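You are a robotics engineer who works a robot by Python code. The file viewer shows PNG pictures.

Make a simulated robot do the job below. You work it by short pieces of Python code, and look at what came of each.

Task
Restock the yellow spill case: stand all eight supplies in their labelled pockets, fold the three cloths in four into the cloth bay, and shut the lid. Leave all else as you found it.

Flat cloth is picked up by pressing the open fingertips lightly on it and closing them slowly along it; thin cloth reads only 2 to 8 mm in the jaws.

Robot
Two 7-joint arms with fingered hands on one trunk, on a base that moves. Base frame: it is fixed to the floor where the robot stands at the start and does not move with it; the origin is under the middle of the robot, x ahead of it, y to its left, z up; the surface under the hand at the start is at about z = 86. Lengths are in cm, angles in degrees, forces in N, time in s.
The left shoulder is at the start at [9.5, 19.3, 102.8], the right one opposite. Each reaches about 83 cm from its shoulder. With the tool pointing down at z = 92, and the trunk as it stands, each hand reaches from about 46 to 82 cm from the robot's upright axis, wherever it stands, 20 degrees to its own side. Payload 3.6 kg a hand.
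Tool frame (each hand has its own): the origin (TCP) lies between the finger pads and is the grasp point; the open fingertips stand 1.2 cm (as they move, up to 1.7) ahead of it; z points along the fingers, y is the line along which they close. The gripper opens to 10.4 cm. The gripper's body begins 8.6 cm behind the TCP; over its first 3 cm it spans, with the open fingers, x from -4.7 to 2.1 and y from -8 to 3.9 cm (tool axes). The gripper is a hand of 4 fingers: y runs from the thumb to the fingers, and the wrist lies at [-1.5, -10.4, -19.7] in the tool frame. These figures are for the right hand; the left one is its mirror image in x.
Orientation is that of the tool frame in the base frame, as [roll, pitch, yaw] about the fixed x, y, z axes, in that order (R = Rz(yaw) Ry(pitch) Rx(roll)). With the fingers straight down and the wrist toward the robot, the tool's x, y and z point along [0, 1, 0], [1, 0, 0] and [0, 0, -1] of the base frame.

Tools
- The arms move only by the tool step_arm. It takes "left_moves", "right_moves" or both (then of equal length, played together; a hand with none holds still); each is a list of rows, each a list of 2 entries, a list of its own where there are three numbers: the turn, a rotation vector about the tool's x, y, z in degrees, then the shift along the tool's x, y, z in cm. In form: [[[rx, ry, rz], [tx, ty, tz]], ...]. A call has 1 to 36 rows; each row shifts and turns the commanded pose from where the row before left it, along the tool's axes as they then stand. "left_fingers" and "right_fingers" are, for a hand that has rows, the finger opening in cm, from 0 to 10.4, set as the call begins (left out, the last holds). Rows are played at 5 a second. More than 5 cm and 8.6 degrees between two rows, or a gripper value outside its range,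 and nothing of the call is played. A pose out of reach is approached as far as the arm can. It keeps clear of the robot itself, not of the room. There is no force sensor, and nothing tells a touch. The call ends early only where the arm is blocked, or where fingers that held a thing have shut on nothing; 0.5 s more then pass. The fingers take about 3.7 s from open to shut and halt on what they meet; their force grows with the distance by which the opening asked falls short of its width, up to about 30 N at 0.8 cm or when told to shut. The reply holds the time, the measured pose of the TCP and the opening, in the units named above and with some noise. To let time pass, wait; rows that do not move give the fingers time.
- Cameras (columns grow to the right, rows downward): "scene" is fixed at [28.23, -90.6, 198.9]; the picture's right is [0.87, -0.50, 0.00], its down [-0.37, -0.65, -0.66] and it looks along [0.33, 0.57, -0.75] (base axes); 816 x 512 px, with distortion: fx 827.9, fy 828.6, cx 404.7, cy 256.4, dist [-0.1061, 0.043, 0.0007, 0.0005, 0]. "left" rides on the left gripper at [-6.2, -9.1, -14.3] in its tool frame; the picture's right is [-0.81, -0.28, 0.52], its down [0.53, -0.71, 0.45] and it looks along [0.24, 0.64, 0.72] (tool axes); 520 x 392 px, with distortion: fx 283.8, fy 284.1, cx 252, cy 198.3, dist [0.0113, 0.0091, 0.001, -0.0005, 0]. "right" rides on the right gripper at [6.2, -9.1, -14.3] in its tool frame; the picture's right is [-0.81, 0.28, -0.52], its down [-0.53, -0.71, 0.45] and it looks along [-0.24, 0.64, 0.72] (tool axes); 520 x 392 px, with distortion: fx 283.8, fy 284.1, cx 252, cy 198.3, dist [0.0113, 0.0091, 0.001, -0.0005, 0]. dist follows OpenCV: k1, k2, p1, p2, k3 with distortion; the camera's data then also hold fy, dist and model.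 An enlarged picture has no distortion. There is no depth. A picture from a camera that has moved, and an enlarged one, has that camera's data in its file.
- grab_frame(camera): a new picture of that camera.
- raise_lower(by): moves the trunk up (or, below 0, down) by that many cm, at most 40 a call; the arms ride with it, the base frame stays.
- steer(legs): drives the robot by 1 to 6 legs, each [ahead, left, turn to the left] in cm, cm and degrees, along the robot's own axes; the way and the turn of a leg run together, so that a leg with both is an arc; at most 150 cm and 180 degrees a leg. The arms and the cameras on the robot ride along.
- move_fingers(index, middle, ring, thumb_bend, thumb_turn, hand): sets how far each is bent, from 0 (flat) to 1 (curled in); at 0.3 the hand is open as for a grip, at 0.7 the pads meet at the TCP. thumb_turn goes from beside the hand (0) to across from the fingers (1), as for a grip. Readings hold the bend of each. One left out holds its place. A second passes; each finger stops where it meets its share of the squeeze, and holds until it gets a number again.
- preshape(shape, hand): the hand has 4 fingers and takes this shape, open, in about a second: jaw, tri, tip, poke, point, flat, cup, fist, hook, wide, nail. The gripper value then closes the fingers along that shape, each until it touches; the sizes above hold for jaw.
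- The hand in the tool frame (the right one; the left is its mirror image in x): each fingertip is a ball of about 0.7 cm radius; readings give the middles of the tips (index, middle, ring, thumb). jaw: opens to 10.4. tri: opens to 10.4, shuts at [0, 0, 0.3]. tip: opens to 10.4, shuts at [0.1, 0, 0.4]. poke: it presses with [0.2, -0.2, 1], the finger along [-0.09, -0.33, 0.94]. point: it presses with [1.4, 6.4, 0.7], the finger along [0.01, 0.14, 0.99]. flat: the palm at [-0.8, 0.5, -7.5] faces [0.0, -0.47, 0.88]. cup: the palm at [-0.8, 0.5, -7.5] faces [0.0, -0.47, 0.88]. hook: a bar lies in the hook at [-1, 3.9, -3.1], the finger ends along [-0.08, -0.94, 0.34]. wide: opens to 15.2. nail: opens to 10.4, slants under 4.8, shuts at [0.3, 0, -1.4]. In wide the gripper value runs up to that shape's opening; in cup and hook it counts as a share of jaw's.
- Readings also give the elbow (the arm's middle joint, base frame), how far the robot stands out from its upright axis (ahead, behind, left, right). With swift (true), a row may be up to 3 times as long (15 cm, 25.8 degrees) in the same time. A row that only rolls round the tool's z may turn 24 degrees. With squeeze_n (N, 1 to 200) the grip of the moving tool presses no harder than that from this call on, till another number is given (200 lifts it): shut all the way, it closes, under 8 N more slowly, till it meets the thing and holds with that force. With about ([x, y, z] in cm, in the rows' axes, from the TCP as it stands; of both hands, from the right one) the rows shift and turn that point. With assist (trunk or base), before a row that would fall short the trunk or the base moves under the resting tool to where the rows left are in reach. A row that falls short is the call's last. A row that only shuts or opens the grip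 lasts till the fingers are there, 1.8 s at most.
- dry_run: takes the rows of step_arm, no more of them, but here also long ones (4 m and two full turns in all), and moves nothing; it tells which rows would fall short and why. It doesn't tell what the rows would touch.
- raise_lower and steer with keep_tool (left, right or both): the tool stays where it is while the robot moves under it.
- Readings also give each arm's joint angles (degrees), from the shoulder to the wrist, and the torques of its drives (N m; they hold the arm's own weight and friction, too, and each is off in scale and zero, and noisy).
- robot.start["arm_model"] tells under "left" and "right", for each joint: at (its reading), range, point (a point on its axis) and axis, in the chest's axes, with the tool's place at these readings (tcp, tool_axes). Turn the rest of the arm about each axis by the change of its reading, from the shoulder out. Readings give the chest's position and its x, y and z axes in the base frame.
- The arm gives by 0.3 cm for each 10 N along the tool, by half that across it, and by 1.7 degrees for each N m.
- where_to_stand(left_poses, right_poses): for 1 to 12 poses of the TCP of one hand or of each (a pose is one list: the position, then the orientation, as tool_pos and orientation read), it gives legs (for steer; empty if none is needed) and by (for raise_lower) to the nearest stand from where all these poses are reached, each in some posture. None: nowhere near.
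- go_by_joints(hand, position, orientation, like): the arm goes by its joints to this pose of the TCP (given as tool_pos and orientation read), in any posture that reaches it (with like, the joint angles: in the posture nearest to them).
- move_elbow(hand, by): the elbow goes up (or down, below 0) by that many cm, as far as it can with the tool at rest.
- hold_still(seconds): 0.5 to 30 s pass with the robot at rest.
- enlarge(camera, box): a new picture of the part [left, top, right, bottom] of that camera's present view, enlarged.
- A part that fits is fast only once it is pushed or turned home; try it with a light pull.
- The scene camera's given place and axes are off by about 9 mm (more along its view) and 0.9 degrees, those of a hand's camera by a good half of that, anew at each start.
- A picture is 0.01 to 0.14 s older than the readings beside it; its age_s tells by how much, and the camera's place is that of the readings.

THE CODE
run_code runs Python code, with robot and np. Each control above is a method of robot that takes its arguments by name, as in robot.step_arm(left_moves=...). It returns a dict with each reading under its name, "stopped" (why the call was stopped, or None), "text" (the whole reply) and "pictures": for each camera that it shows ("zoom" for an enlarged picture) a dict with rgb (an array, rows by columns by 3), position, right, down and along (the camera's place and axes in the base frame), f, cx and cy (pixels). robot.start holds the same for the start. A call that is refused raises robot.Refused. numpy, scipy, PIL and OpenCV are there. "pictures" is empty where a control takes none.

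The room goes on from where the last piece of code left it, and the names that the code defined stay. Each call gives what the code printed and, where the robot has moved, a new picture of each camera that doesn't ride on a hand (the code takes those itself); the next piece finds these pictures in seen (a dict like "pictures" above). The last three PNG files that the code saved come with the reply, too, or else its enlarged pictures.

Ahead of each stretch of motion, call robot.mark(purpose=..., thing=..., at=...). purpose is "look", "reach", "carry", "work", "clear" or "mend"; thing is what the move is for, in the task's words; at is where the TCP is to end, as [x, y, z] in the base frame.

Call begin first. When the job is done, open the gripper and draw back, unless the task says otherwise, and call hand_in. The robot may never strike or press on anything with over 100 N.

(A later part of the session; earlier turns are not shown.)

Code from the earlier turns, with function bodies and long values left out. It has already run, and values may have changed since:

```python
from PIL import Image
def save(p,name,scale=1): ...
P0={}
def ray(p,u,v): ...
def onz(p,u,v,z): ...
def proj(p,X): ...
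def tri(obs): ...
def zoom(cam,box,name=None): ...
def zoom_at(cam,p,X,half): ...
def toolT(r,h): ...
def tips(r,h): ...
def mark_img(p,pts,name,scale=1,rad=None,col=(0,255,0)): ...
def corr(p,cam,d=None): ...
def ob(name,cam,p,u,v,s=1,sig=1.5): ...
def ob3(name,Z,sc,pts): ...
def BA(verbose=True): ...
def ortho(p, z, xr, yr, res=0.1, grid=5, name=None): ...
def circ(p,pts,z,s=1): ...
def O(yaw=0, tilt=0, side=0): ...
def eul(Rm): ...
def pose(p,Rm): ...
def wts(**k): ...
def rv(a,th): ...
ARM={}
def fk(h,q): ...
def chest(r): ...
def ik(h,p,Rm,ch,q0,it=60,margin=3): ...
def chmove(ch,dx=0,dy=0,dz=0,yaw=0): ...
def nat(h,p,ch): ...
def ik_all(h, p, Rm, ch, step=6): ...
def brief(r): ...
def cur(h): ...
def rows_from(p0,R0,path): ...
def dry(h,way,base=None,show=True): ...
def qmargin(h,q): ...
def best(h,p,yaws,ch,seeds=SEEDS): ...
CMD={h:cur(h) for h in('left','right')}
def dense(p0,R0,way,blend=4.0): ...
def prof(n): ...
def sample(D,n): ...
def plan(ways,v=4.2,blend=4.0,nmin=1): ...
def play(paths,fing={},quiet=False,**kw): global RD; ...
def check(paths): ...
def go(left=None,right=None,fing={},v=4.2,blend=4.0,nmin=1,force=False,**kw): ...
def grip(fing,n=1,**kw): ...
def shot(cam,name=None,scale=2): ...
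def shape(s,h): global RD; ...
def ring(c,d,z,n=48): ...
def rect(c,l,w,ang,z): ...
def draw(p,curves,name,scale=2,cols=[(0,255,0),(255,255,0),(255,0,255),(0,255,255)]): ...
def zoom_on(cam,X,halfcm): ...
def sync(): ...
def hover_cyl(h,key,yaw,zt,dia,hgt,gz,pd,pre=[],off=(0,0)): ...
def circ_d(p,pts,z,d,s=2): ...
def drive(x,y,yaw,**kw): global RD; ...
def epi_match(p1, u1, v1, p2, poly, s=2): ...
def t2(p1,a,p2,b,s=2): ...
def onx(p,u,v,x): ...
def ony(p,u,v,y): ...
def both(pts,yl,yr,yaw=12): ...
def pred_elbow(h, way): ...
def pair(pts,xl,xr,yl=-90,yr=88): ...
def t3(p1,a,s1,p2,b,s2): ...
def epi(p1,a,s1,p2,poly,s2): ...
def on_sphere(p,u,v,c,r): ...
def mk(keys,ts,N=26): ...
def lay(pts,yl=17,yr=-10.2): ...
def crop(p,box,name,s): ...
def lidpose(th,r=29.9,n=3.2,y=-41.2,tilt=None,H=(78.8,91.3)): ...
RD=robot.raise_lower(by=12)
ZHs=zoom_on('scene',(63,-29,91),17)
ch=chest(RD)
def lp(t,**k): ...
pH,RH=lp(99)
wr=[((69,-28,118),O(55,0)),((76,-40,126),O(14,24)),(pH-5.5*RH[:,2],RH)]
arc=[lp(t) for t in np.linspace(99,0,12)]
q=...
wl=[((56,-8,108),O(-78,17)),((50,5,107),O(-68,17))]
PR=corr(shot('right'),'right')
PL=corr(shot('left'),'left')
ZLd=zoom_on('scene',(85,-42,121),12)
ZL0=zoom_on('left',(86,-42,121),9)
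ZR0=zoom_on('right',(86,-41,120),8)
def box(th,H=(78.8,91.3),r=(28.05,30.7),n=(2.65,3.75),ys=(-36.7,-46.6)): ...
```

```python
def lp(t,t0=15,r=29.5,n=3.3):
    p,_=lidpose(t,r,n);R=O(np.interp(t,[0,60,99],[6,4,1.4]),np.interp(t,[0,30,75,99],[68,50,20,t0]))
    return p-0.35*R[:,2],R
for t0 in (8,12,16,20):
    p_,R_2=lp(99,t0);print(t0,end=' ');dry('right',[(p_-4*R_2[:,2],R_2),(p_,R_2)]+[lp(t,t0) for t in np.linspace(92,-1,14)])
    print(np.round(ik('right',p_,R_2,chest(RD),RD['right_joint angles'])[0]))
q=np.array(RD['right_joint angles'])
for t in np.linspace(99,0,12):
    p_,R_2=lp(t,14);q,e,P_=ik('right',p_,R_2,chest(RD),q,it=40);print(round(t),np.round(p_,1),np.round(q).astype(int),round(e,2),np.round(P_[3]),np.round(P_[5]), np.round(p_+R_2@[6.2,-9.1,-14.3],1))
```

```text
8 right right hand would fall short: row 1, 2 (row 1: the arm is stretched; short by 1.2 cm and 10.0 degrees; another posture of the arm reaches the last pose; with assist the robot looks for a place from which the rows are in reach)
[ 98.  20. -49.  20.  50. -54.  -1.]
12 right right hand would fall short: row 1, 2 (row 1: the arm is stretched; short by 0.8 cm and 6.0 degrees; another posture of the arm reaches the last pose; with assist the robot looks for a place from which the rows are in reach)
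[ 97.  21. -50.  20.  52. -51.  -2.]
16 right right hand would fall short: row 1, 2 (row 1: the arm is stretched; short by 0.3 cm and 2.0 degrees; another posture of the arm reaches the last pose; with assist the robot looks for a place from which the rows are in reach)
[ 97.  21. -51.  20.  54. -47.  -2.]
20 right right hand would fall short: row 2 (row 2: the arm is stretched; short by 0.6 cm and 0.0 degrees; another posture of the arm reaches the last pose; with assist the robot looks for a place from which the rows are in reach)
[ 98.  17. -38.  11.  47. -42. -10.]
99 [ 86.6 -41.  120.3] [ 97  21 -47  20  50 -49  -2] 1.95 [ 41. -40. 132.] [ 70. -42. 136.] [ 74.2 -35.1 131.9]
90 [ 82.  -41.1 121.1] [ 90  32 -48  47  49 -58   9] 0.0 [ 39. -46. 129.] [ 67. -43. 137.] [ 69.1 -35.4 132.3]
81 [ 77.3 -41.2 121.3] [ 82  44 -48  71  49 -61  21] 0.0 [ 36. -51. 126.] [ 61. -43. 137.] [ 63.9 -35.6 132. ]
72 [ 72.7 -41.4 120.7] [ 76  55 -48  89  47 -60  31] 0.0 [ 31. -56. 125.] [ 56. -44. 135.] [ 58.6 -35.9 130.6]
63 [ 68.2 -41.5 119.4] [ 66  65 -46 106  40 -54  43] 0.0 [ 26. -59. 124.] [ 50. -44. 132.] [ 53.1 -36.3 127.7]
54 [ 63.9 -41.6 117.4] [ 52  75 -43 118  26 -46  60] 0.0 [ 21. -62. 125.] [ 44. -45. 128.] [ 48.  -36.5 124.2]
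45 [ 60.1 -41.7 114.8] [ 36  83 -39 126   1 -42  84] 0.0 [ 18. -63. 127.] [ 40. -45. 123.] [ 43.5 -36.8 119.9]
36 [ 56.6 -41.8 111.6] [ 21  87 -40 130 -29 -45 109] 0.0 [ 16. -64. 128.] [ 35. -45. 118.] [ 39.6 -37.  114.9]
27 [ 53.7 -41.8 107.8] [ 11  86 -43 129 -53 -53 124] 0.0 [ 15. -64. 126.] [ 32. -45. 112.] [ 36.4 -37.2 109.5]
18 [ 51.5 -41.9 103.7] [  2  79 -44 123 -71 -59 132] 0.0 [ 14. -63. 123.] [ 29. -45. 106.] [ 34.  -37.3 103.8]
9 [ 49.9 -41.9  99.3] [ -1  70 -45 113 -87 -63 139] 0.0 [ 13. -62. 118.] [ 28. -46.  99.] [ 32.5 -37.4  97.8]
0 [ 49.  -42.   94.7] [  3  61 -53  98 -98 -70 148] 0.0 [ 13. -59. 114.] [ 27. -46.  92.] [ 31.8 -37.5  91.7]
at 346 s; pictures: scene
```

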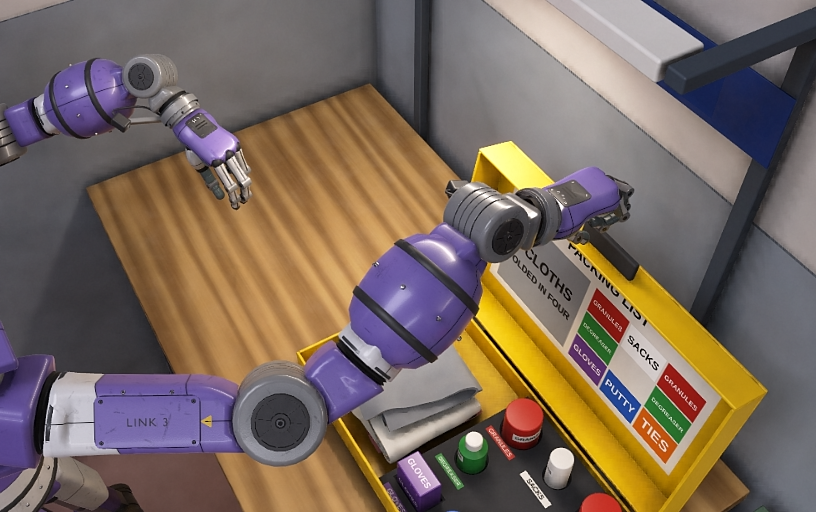

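```python
def lp(t,r=29.7,n=3.3):
    p,_=lidpose(t,r,n,y=-40.5);R=O(np.interp(t,[0,60,99],[6,4,1.4]),np.interp(t,[0,30,70,88,99],[61,48,23,19,24]))
    return p-0.35*R[:,2],R
pH,RH=lp(99)
w=[(pH+[-0.1,0,2.4],O(1.4,27)),(pH,RH)]
dry('right',w+[lp(t) for t in np.linspace(95,-1,16)])
robot.mark(purpose="reach",thing="lid handle",at=[float(v) for v in pH])
go(right=w,fing={'right':2.6},v=1.4,blend=1.5)
print(tips(RD,'right'))
draw(zoom_on('right',(86,-41,120),7),box(99),'gc.png',2);draw(zoom_on('left',(86,-42,121),9),box(99),'ga.png',2)
```

```text
right every row is in reach
right at [ 86.4  -40.46 120.75] err [-0.16 -0.15  0.31] ang 0.5 w 2.55 q [ 89  24 -38  33  41 -45   2] elb [40.4, -41.7, 128.4]
[[ 88.38 -39.49 121.1 ]
 [ 88.4  -41.29 121.2 ]
 [ 83.48 -43.07 125.47]
 [ 84.56 -40.51 119.55]]
at 348 s; pictures: scene, gc.png, ga.png
```

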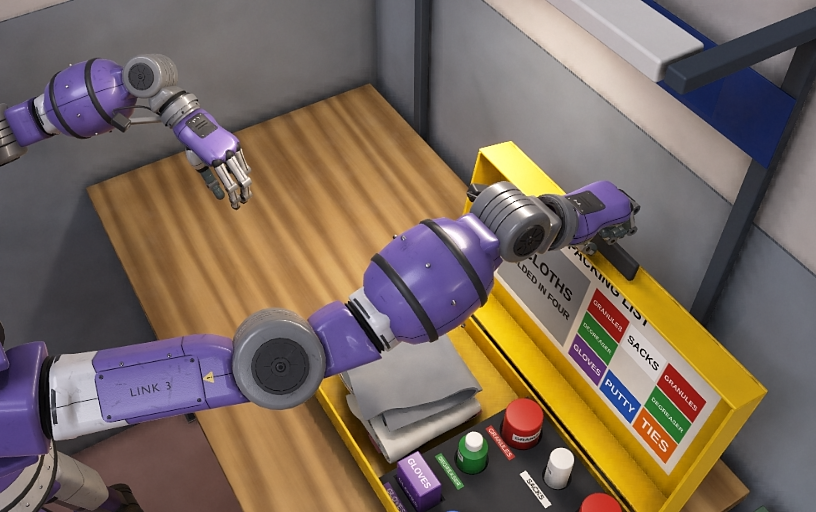

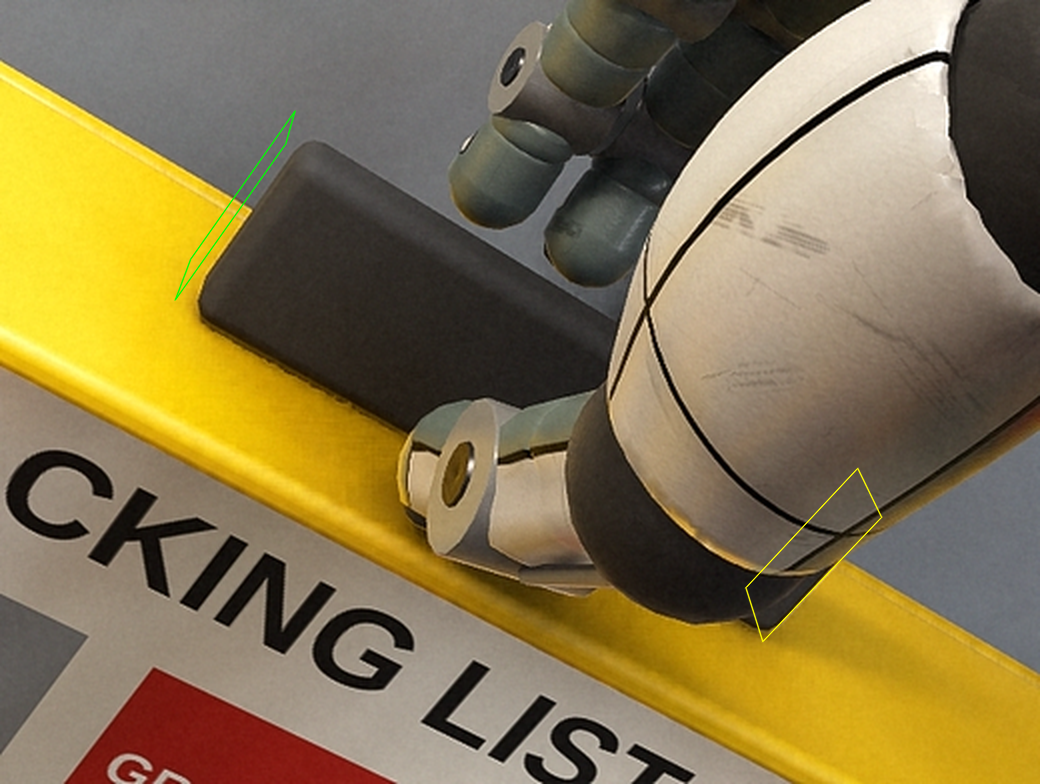

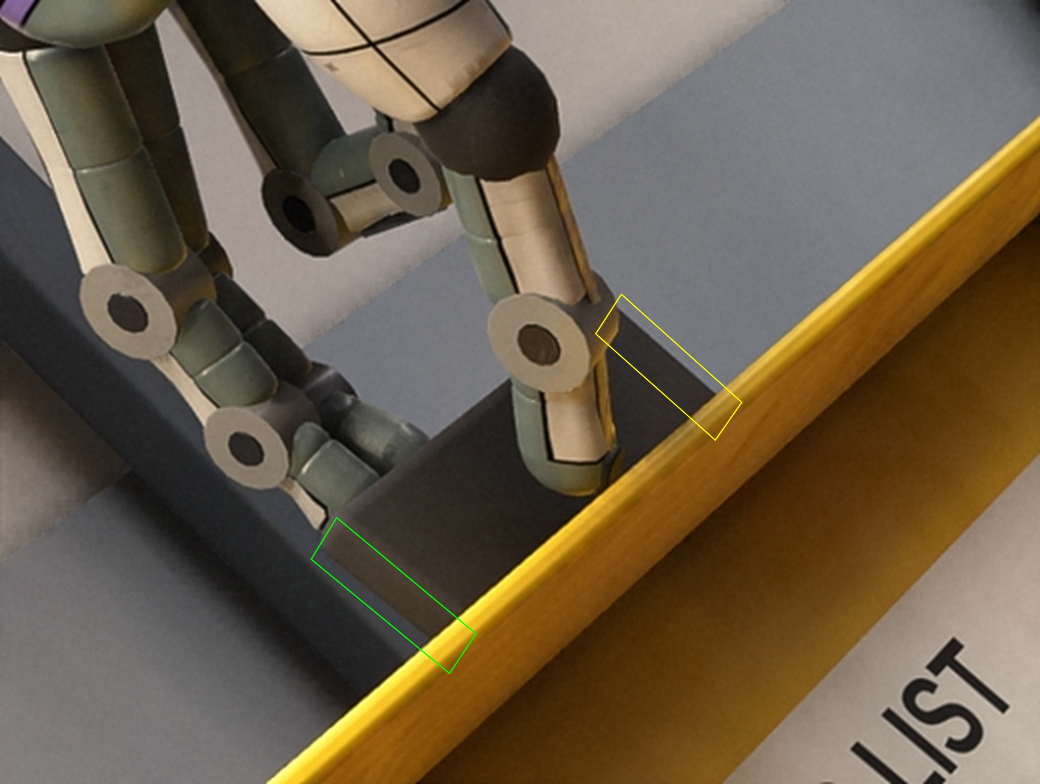

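```python
off=np.array([0.15,0,-0.3])
def lq(t,**k):
    p,R=lp(t,**k);return p+off,R
go(right=[lq(99)],fing={'right':1.5},nmin=4,squeeze_n=12)
print(tips(RD,'right'))
robot.mark(purpose="work",thing="lid: shut it",at=[float(v) for v in lq(0)[0]])
ths=[98,96,93,89,84.5,80,75.5,71,67,64,62]
pa={'right':[lq(t) for t in ths]}
assert check(pa)
play(pa)
print(tips(RD,'right'),RD['right_joint torques'])
c=lq(62)[0]
draw(zoom_on('right',c,7),box(62),'gc.png',2);draw(zoom_on('left',c,9),box(62),'ga.png',2)
```

```text
right at [ 86.52 -40.47 120.49] err [-0.19 -0.16  0.35] ang 0.5 w 1.52 q [ 90  24 -38  32  42 -44   2] elb [40.5, -41.5, 128.5]
[[ 87.87 -39.54 120.73]
 [ 87.95 -41.36 120.73]
 [ 83.61 -43.09 125.21]
 [ 85.27 -40.5  119.58]]
right at [ 67.59 -40.88 119.32] err [-0.17 -0.1   0.24] ang 0.6 w 1.55 q [ 55  60 -31 108  37 -60  38] elb [26.7, -58.1, 120.7]
[[ 68.89 -39.9  119.65]
 [ 69.12 -41.57 119.69]
 [ 64.47 -43.64 123.82]
 [ 66.41 -40.95 118.33]] [12.28, 5.67, 6.7, 1.31, -0.47, 0.59, -0.03]
at 352 s; pictures: scene, gc.png, ga.png
```

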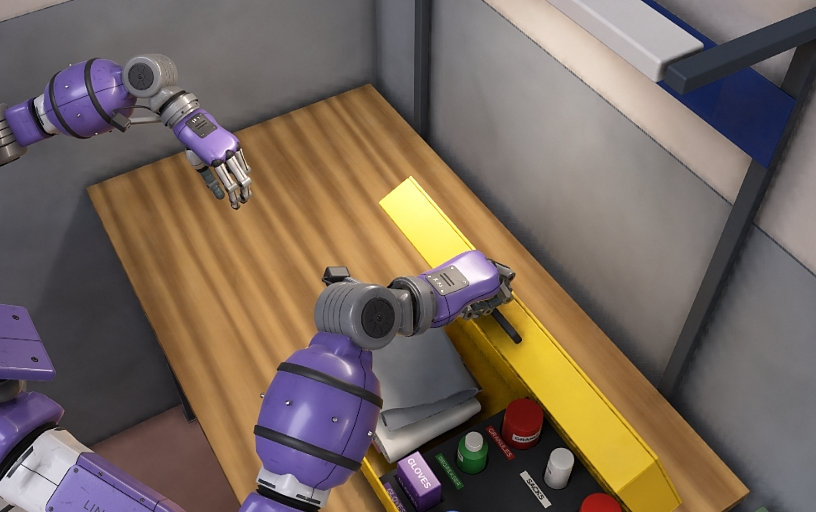

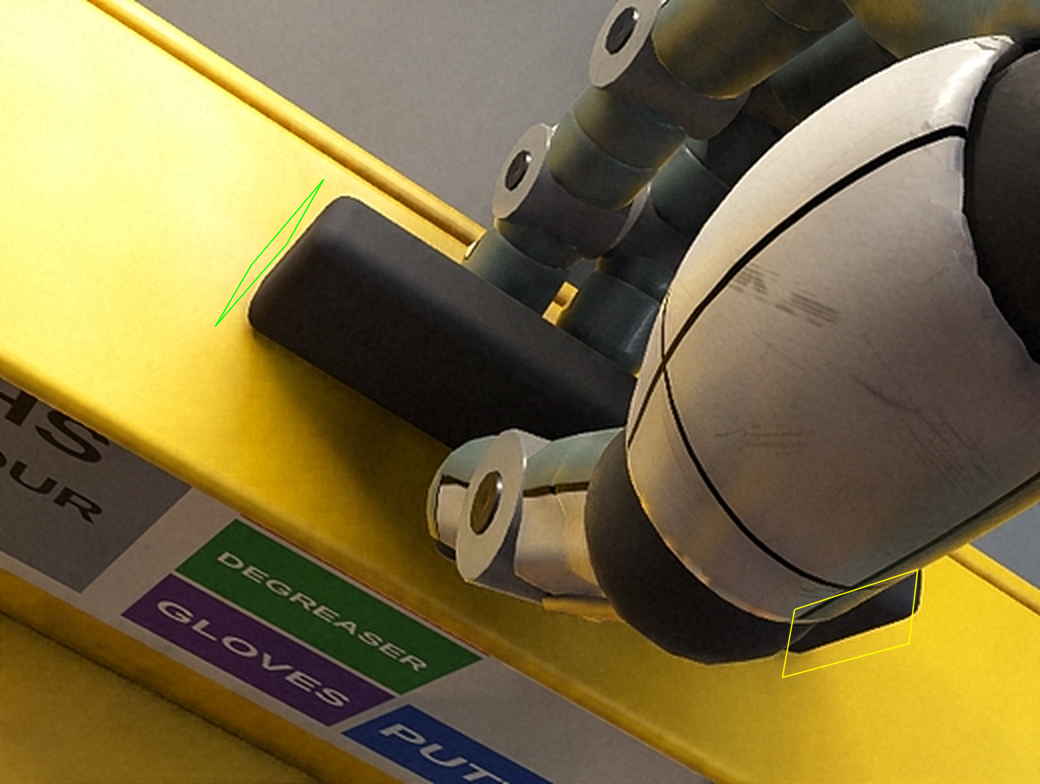

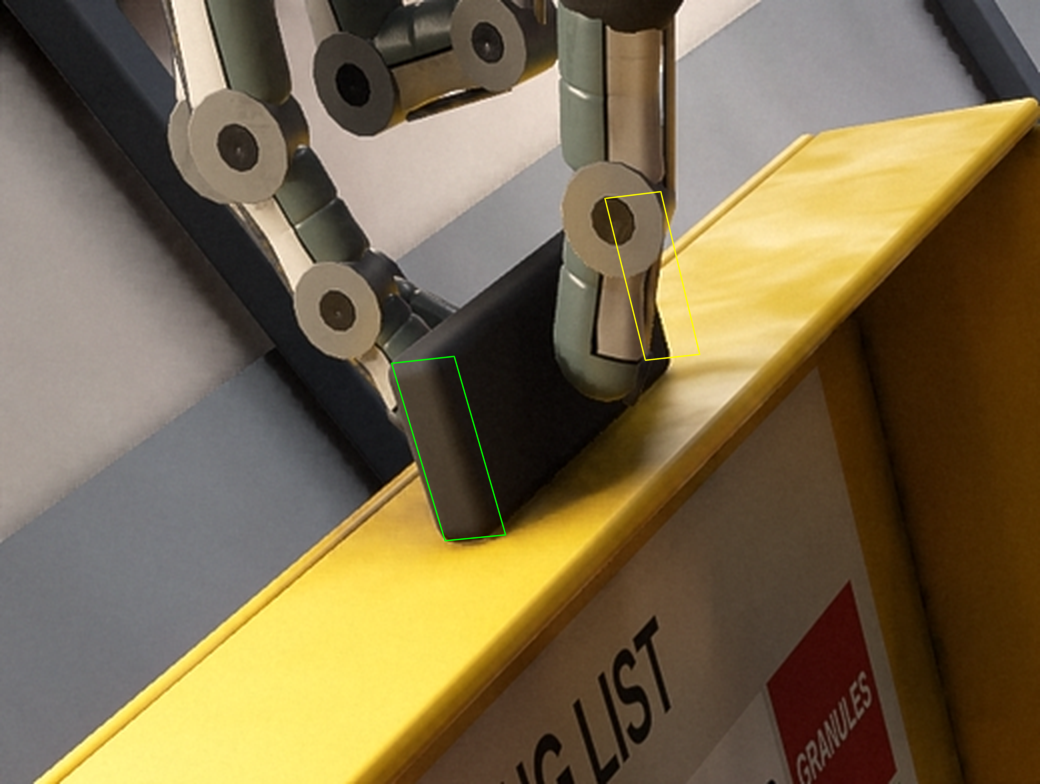

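```python
ths=[60.5,58,54.5,50.5,46,41.5,37,32.5,28,23.5,19,15,11.5,8.5,6,4.2,3]
pa={'right':[lq(t) for t in ths]}
assert check(pa)
play(pa)
print(tips(RD,'right'),RD['right_joint torques'])
c=lq(3)[0]
draw(zoom_on('right',c,9),box(3),'gc.png',2);draw(zoom_on('left',(56,-25,92),18),box(3),'ga.png',2)
```

```text
right at [ 49.17 -41.23  96.15] err [-0.    0.02  0.12] ang 0.8 w 1.55 q [-15  -2  27 109 -61  28  70] elb [0.5, -34.1, 101.0]
[[ 50.05 -40.24  97.15]
 [ 50.22 -41.89  97.18]
 [ 44.27 -44.26  98.24]
 [ 48.7  -41.34  94.61]] [2.91, 2.38, 0.62, 7.26, 0.81, 0.4, 0.01]
at 356 s; pictures: scene, gc.png, ga.png
```

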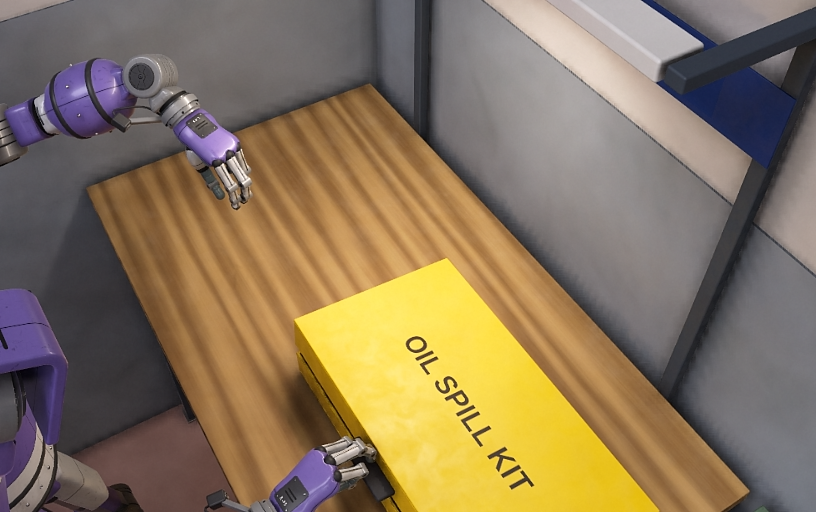

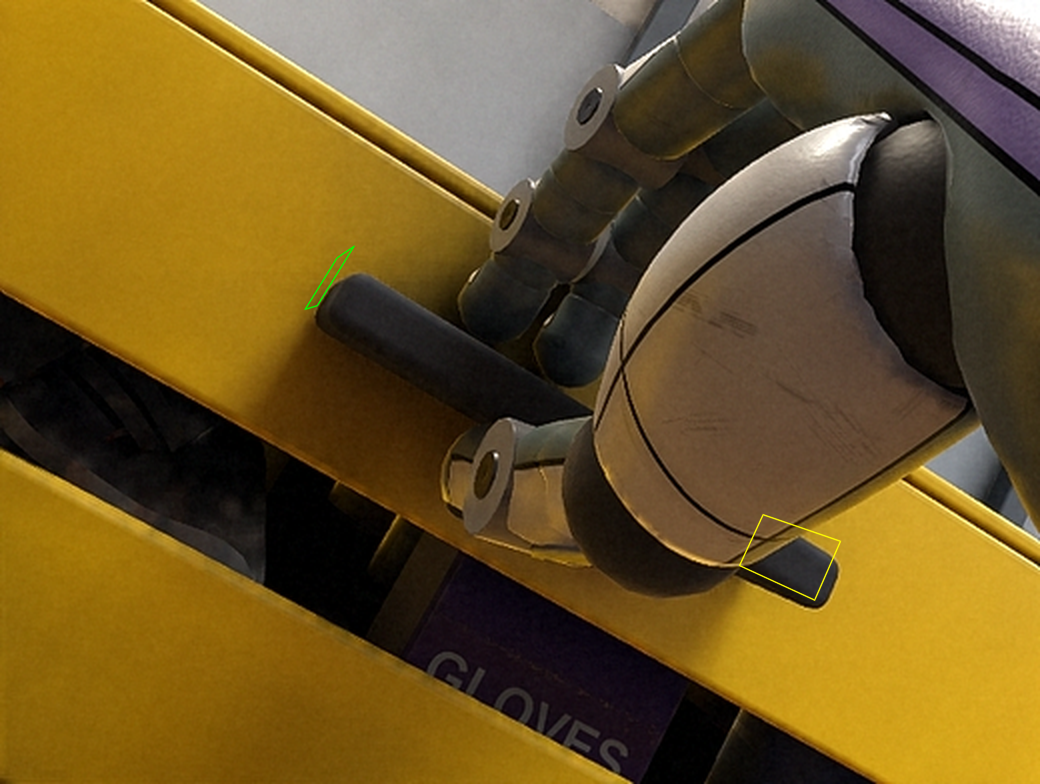

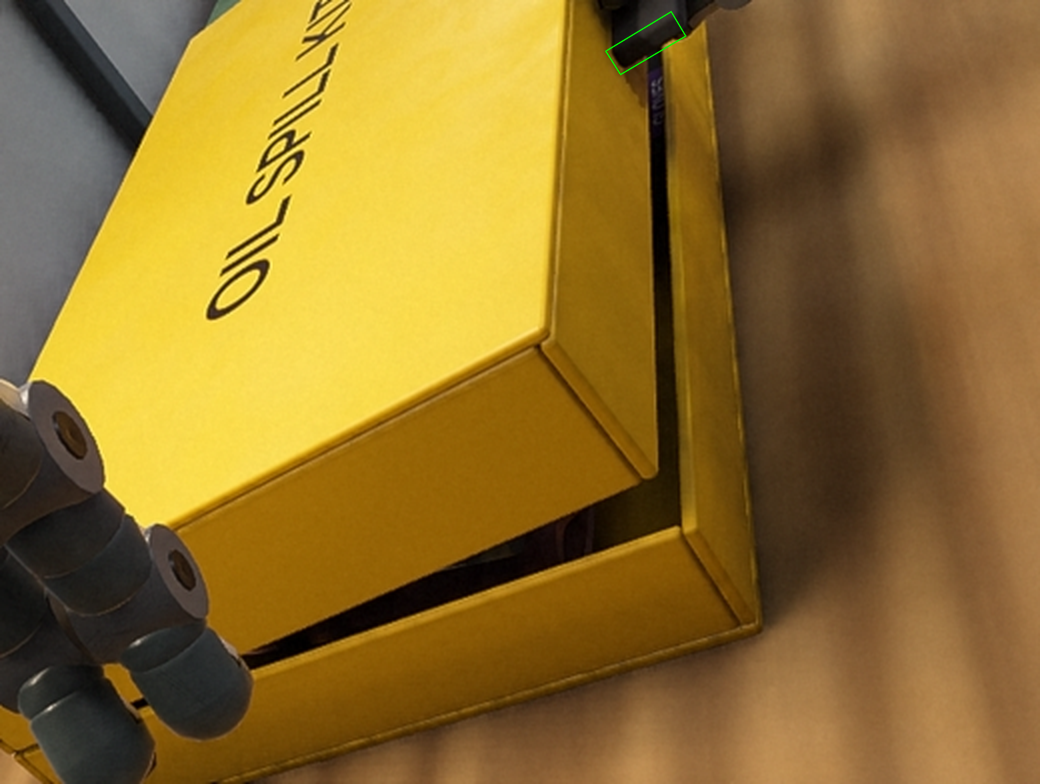

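```python
pa={'right':[lq(t) for t in [2,1,0,-0.7,-1.3]]}
assert check(pa)
play(pa)
print(tips(RD,'right'),RD['right_joint torques'])
c=lq(0)[0]
save(zoom_on('right',c,9),'gc.png',2);save(zoom_on('left',(56,-25,92),18),'ga.png',2)
```

```text
right at [ 48.79 -41.29  93.91] err [-0.1  -0.03  0.11] ang 0.6 w 1.44 q [-15   0  25 103 -48  30  57] elb [0.5, -35.0, 101.1]
[[ 49.65 -40.29  94.92]
 [ 49.85 -42.07  94.92]
 [ 43.86 -44.34  95.91]
 [ 48.44 -41.39  92.59]] [2.37, 2.58, 1.0, 7.17, 0.51, 0.47, 0.13]
at 357 s; pictures: scene, gc.png, ga.png
```

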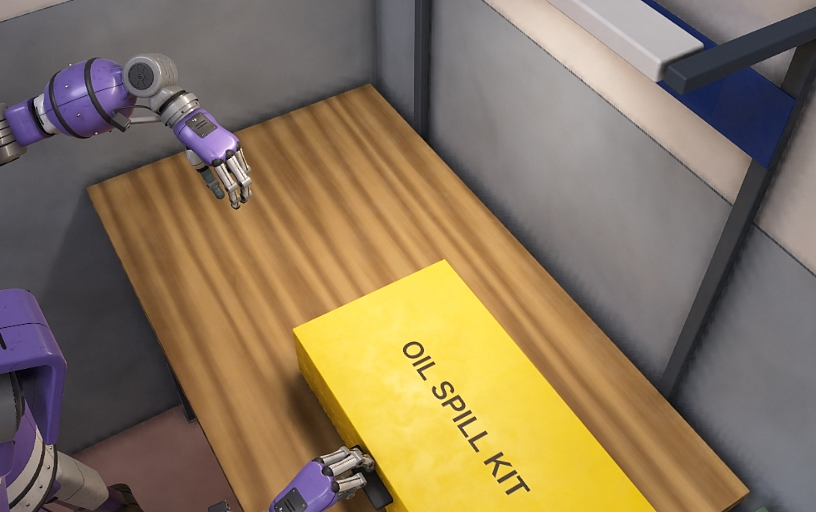

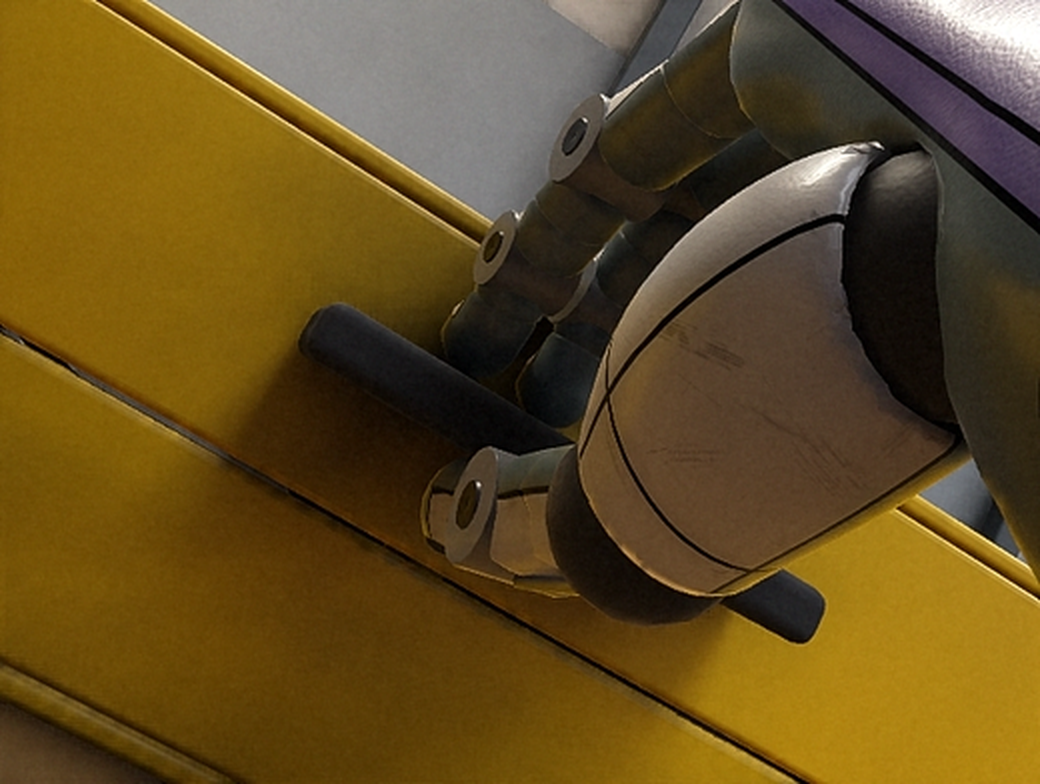

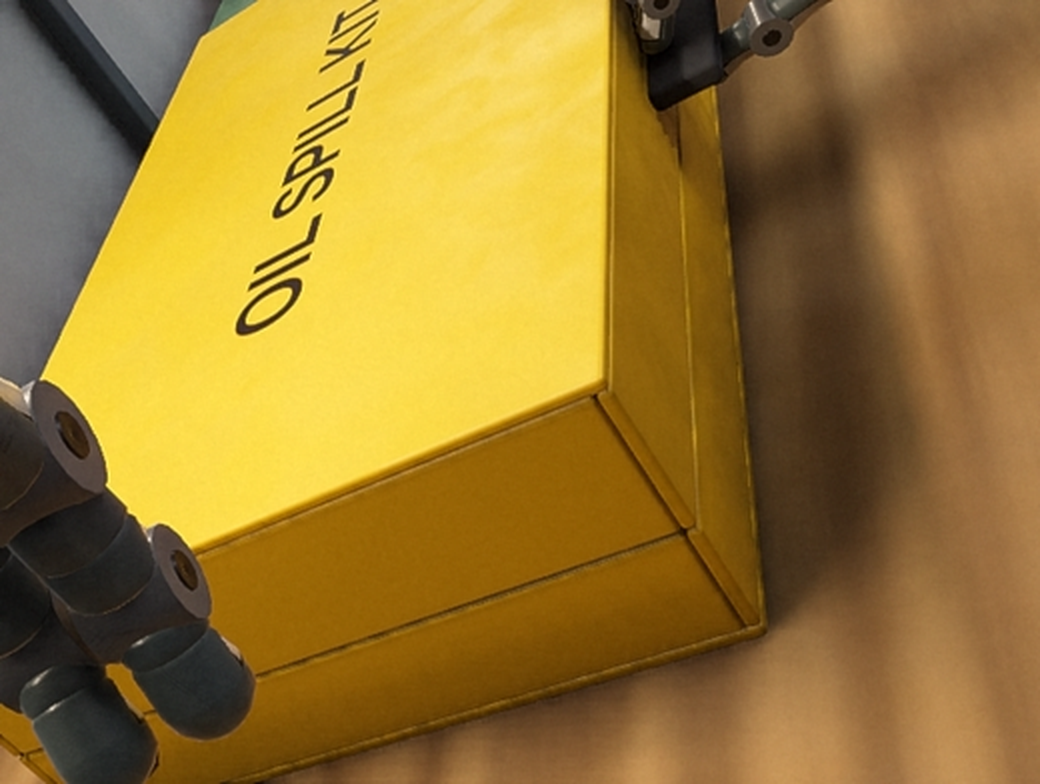

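```python
pa={'right':[lq(t) for t in [-1.9,-2.5]]}
play(pa)
print(tips(RD,'right'),RD['right_joint torques'])
save(zoom_on('right',c,9),'gc.png',2);save(zoom_on('left',(56,-25,92),18),'ga.png',2)
```

```text
right at [ 48.73 -41.26  93.6 ] err [-0.11  0.    0.43] ang 0.7 w 1.44 q [-15  -1  26 102 -48  32  57] elb [0.6, -34.8, 101.1]
[[ 49.7  -40.33  94.7 ]
 [ 49.94 -42.07  94.73]
 [ 43.8  -44.34  95.56]
 [ 48.39 -41.36  92.28]] [-0.21, 1.36, -0.56, 4.08, -0.06, -0.08, 0.0]
at 358 s; pictures: scene, gc.png, ga.png
```

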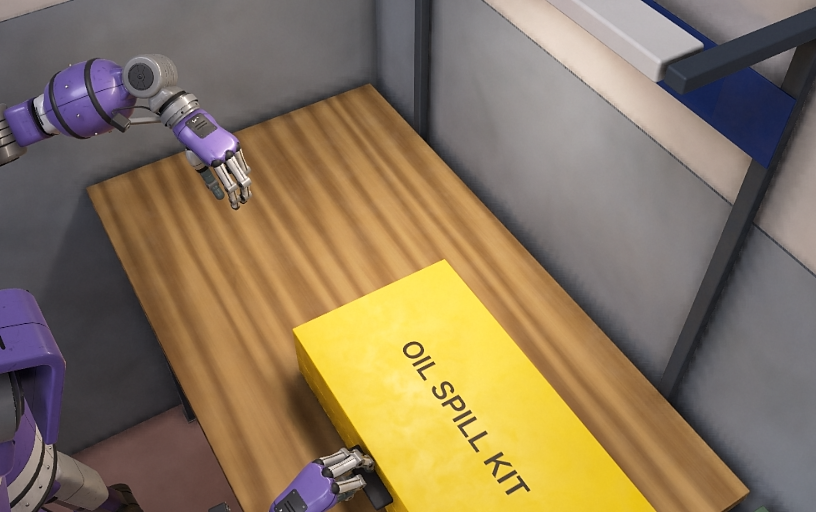

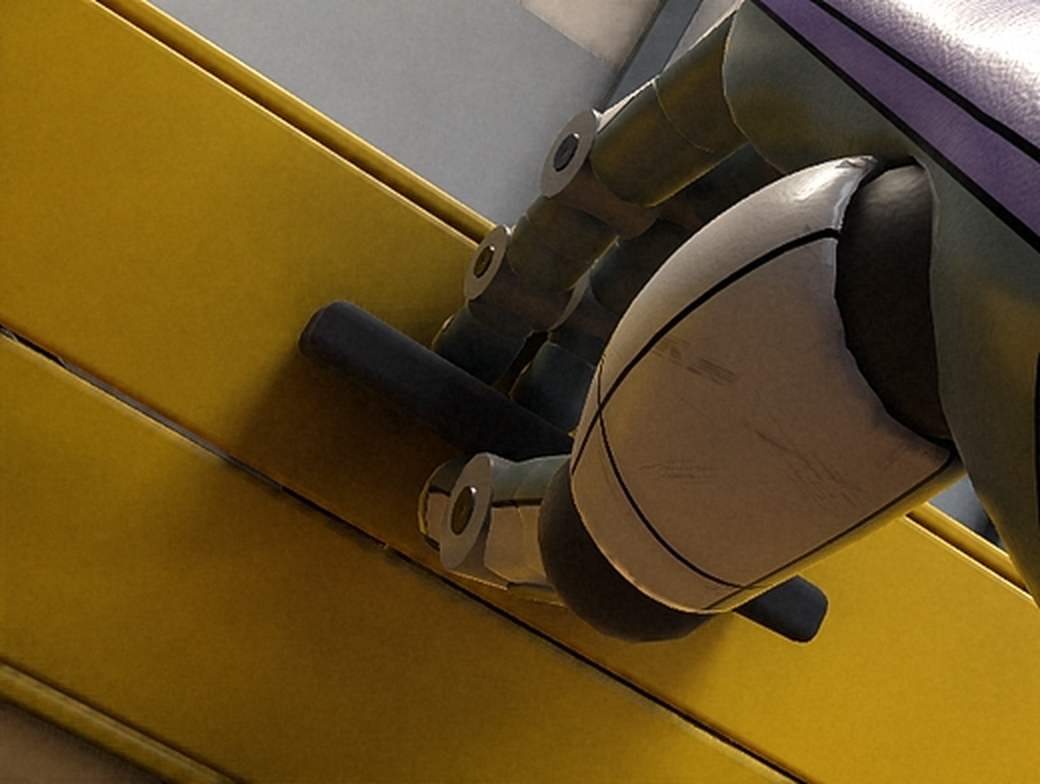

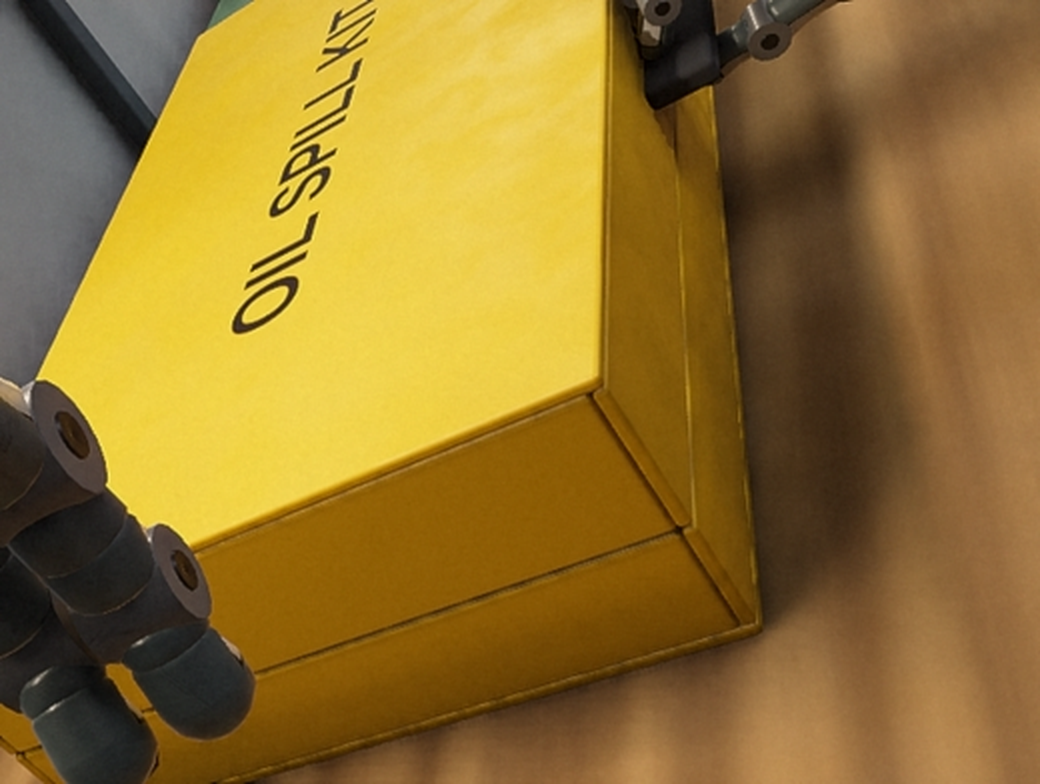

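```python
p0,R0=CMD['right']
wr=[(p0+[-1.6,0,0.9],R0),(p0+[-5.5,0,2.0],R0),(p0+[-9,-1,8],O(8,48))]
wl=[((45,8,108),O(-60,17))]
print(pred_elbow('left',wl))
robot.mark(purpose="clear",thing="lid handle",at=[float(v) for v in wr[-1][0]])
go(left=wl,right=wr,fing={'left':8,'right':8},v=2.0,blend=1.5)
save(zoom_on('right',(51,-42,92),16),'gc.png',2);save(zoom_on('left',(56,-25,92),18),'ga.png',2)
Image.fromarray(np.concatenate([P0['scene']['rgb'] if 'scene' in P0 else robot.start['pictures']['scene']['rgb'],shot('scene')['rgb']],0)).resize((1224,1536),Image.LANCZOS).save('gb.png')
```

```text
[35.8]
left at [ 44.91   7.98 108.31] err [-0.09 -0.02  0.31] ang 0.5 w 8.07 q [ 28  64 -18 118  99 -58 -36] elb [12.2, 33.31, 118.1]
right at [ 39.78 -42.2  101.2 ] err [-0.06  0.06  0.03] ang 0.1 w 8.03 q [-46  22  22 134 -43   2  74] elb [-9.9, -48.0, 111.9]
at 360 s; pictures: scene, gc.png, ga.png, gb.png
```

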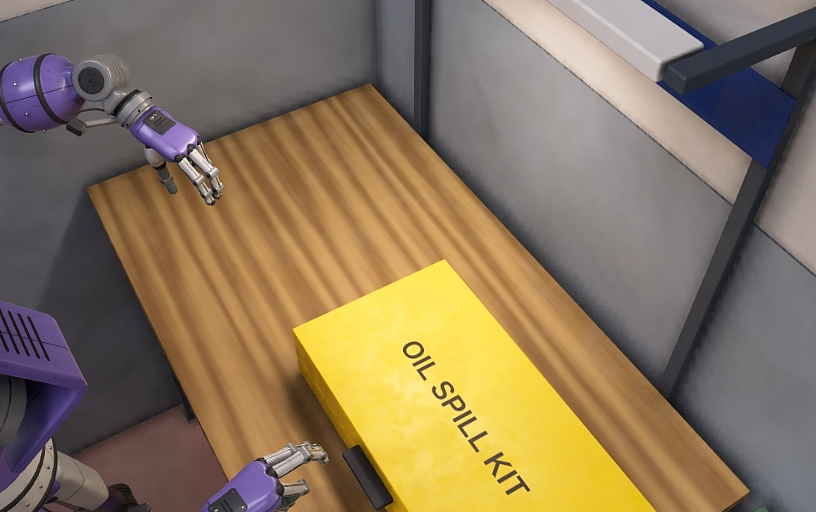

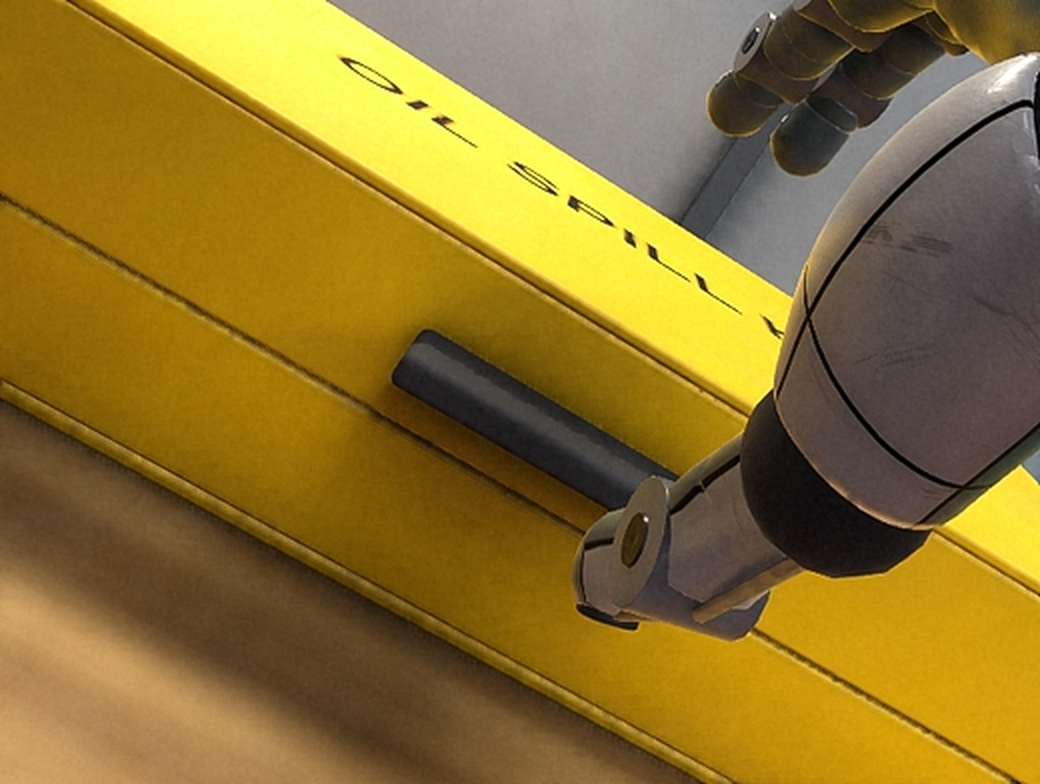

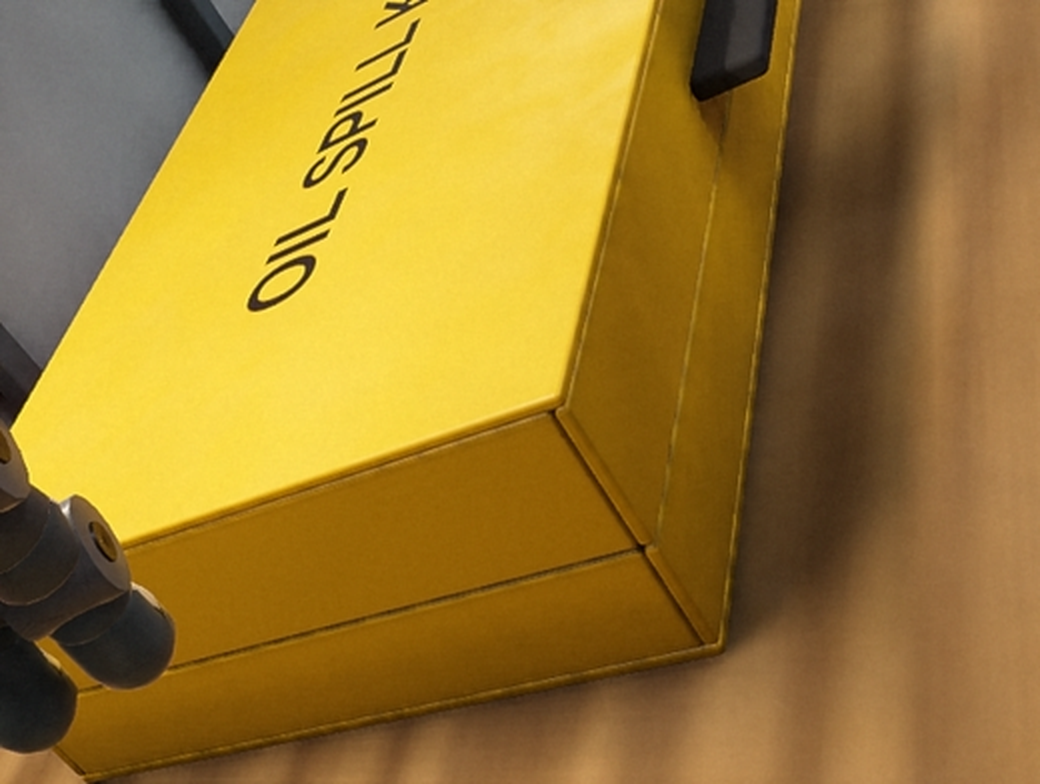

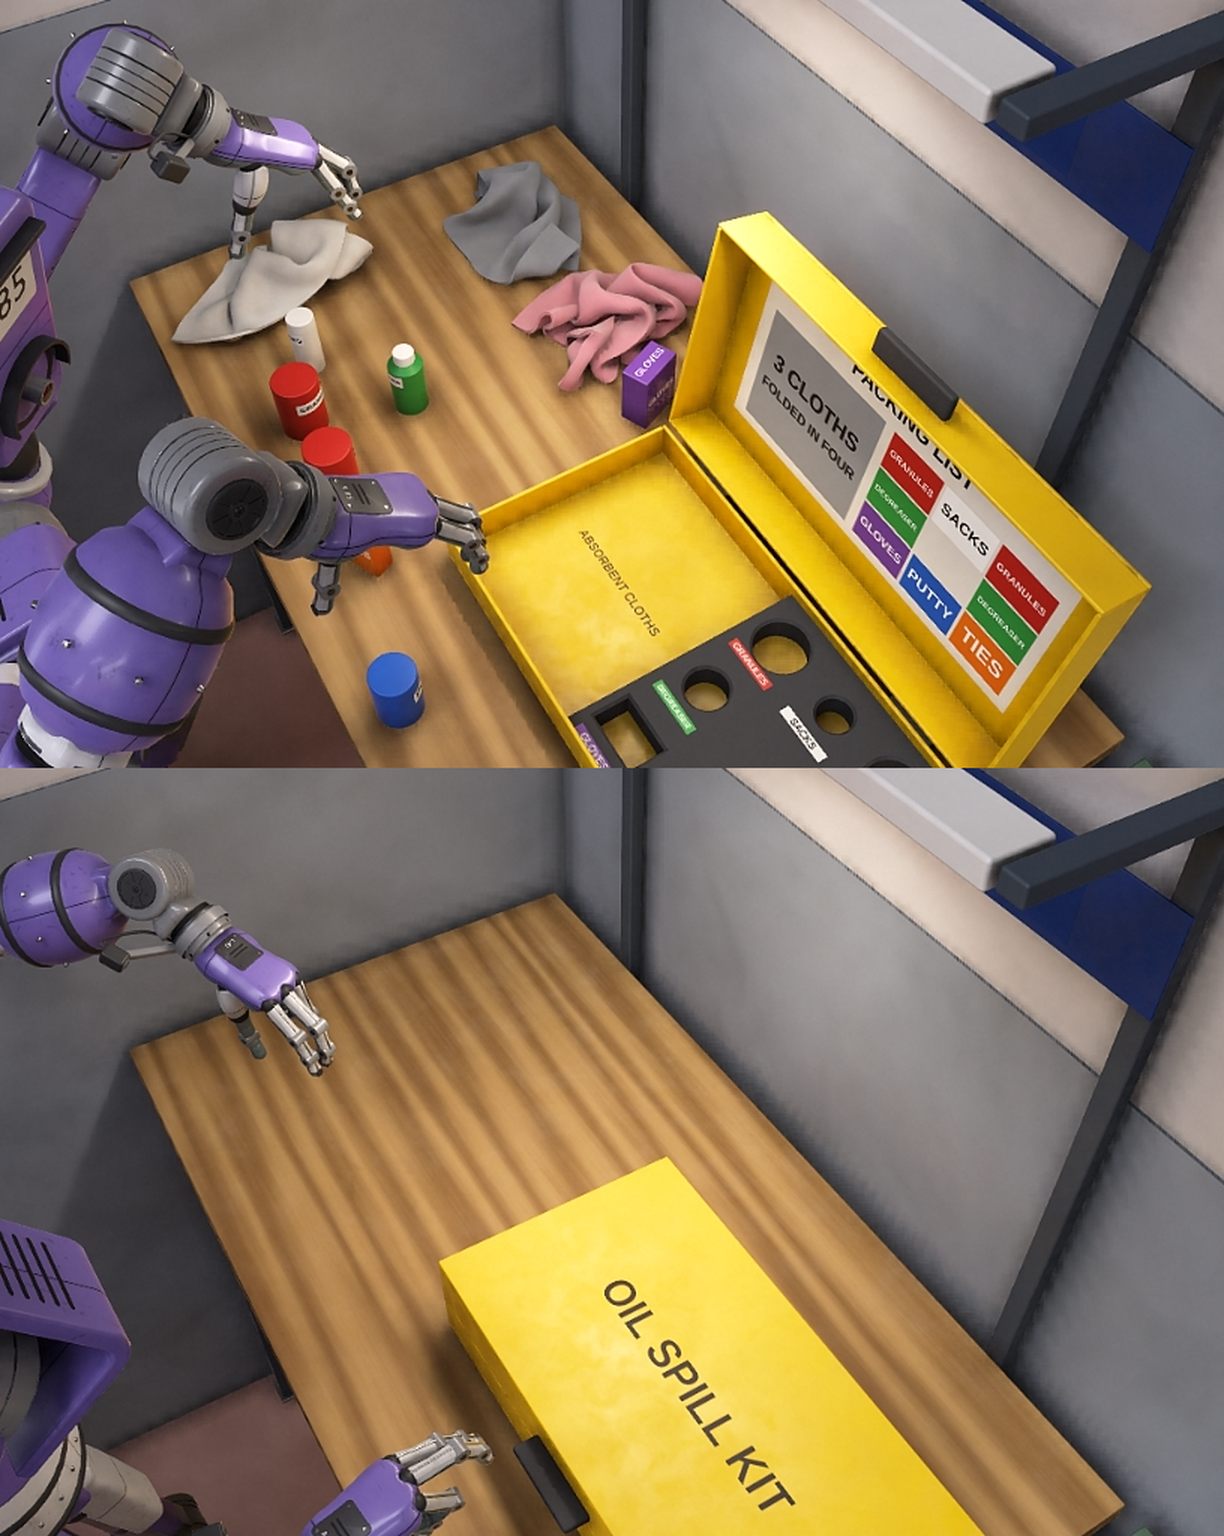

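Request:
hand_in()

```text
Handed in.
```

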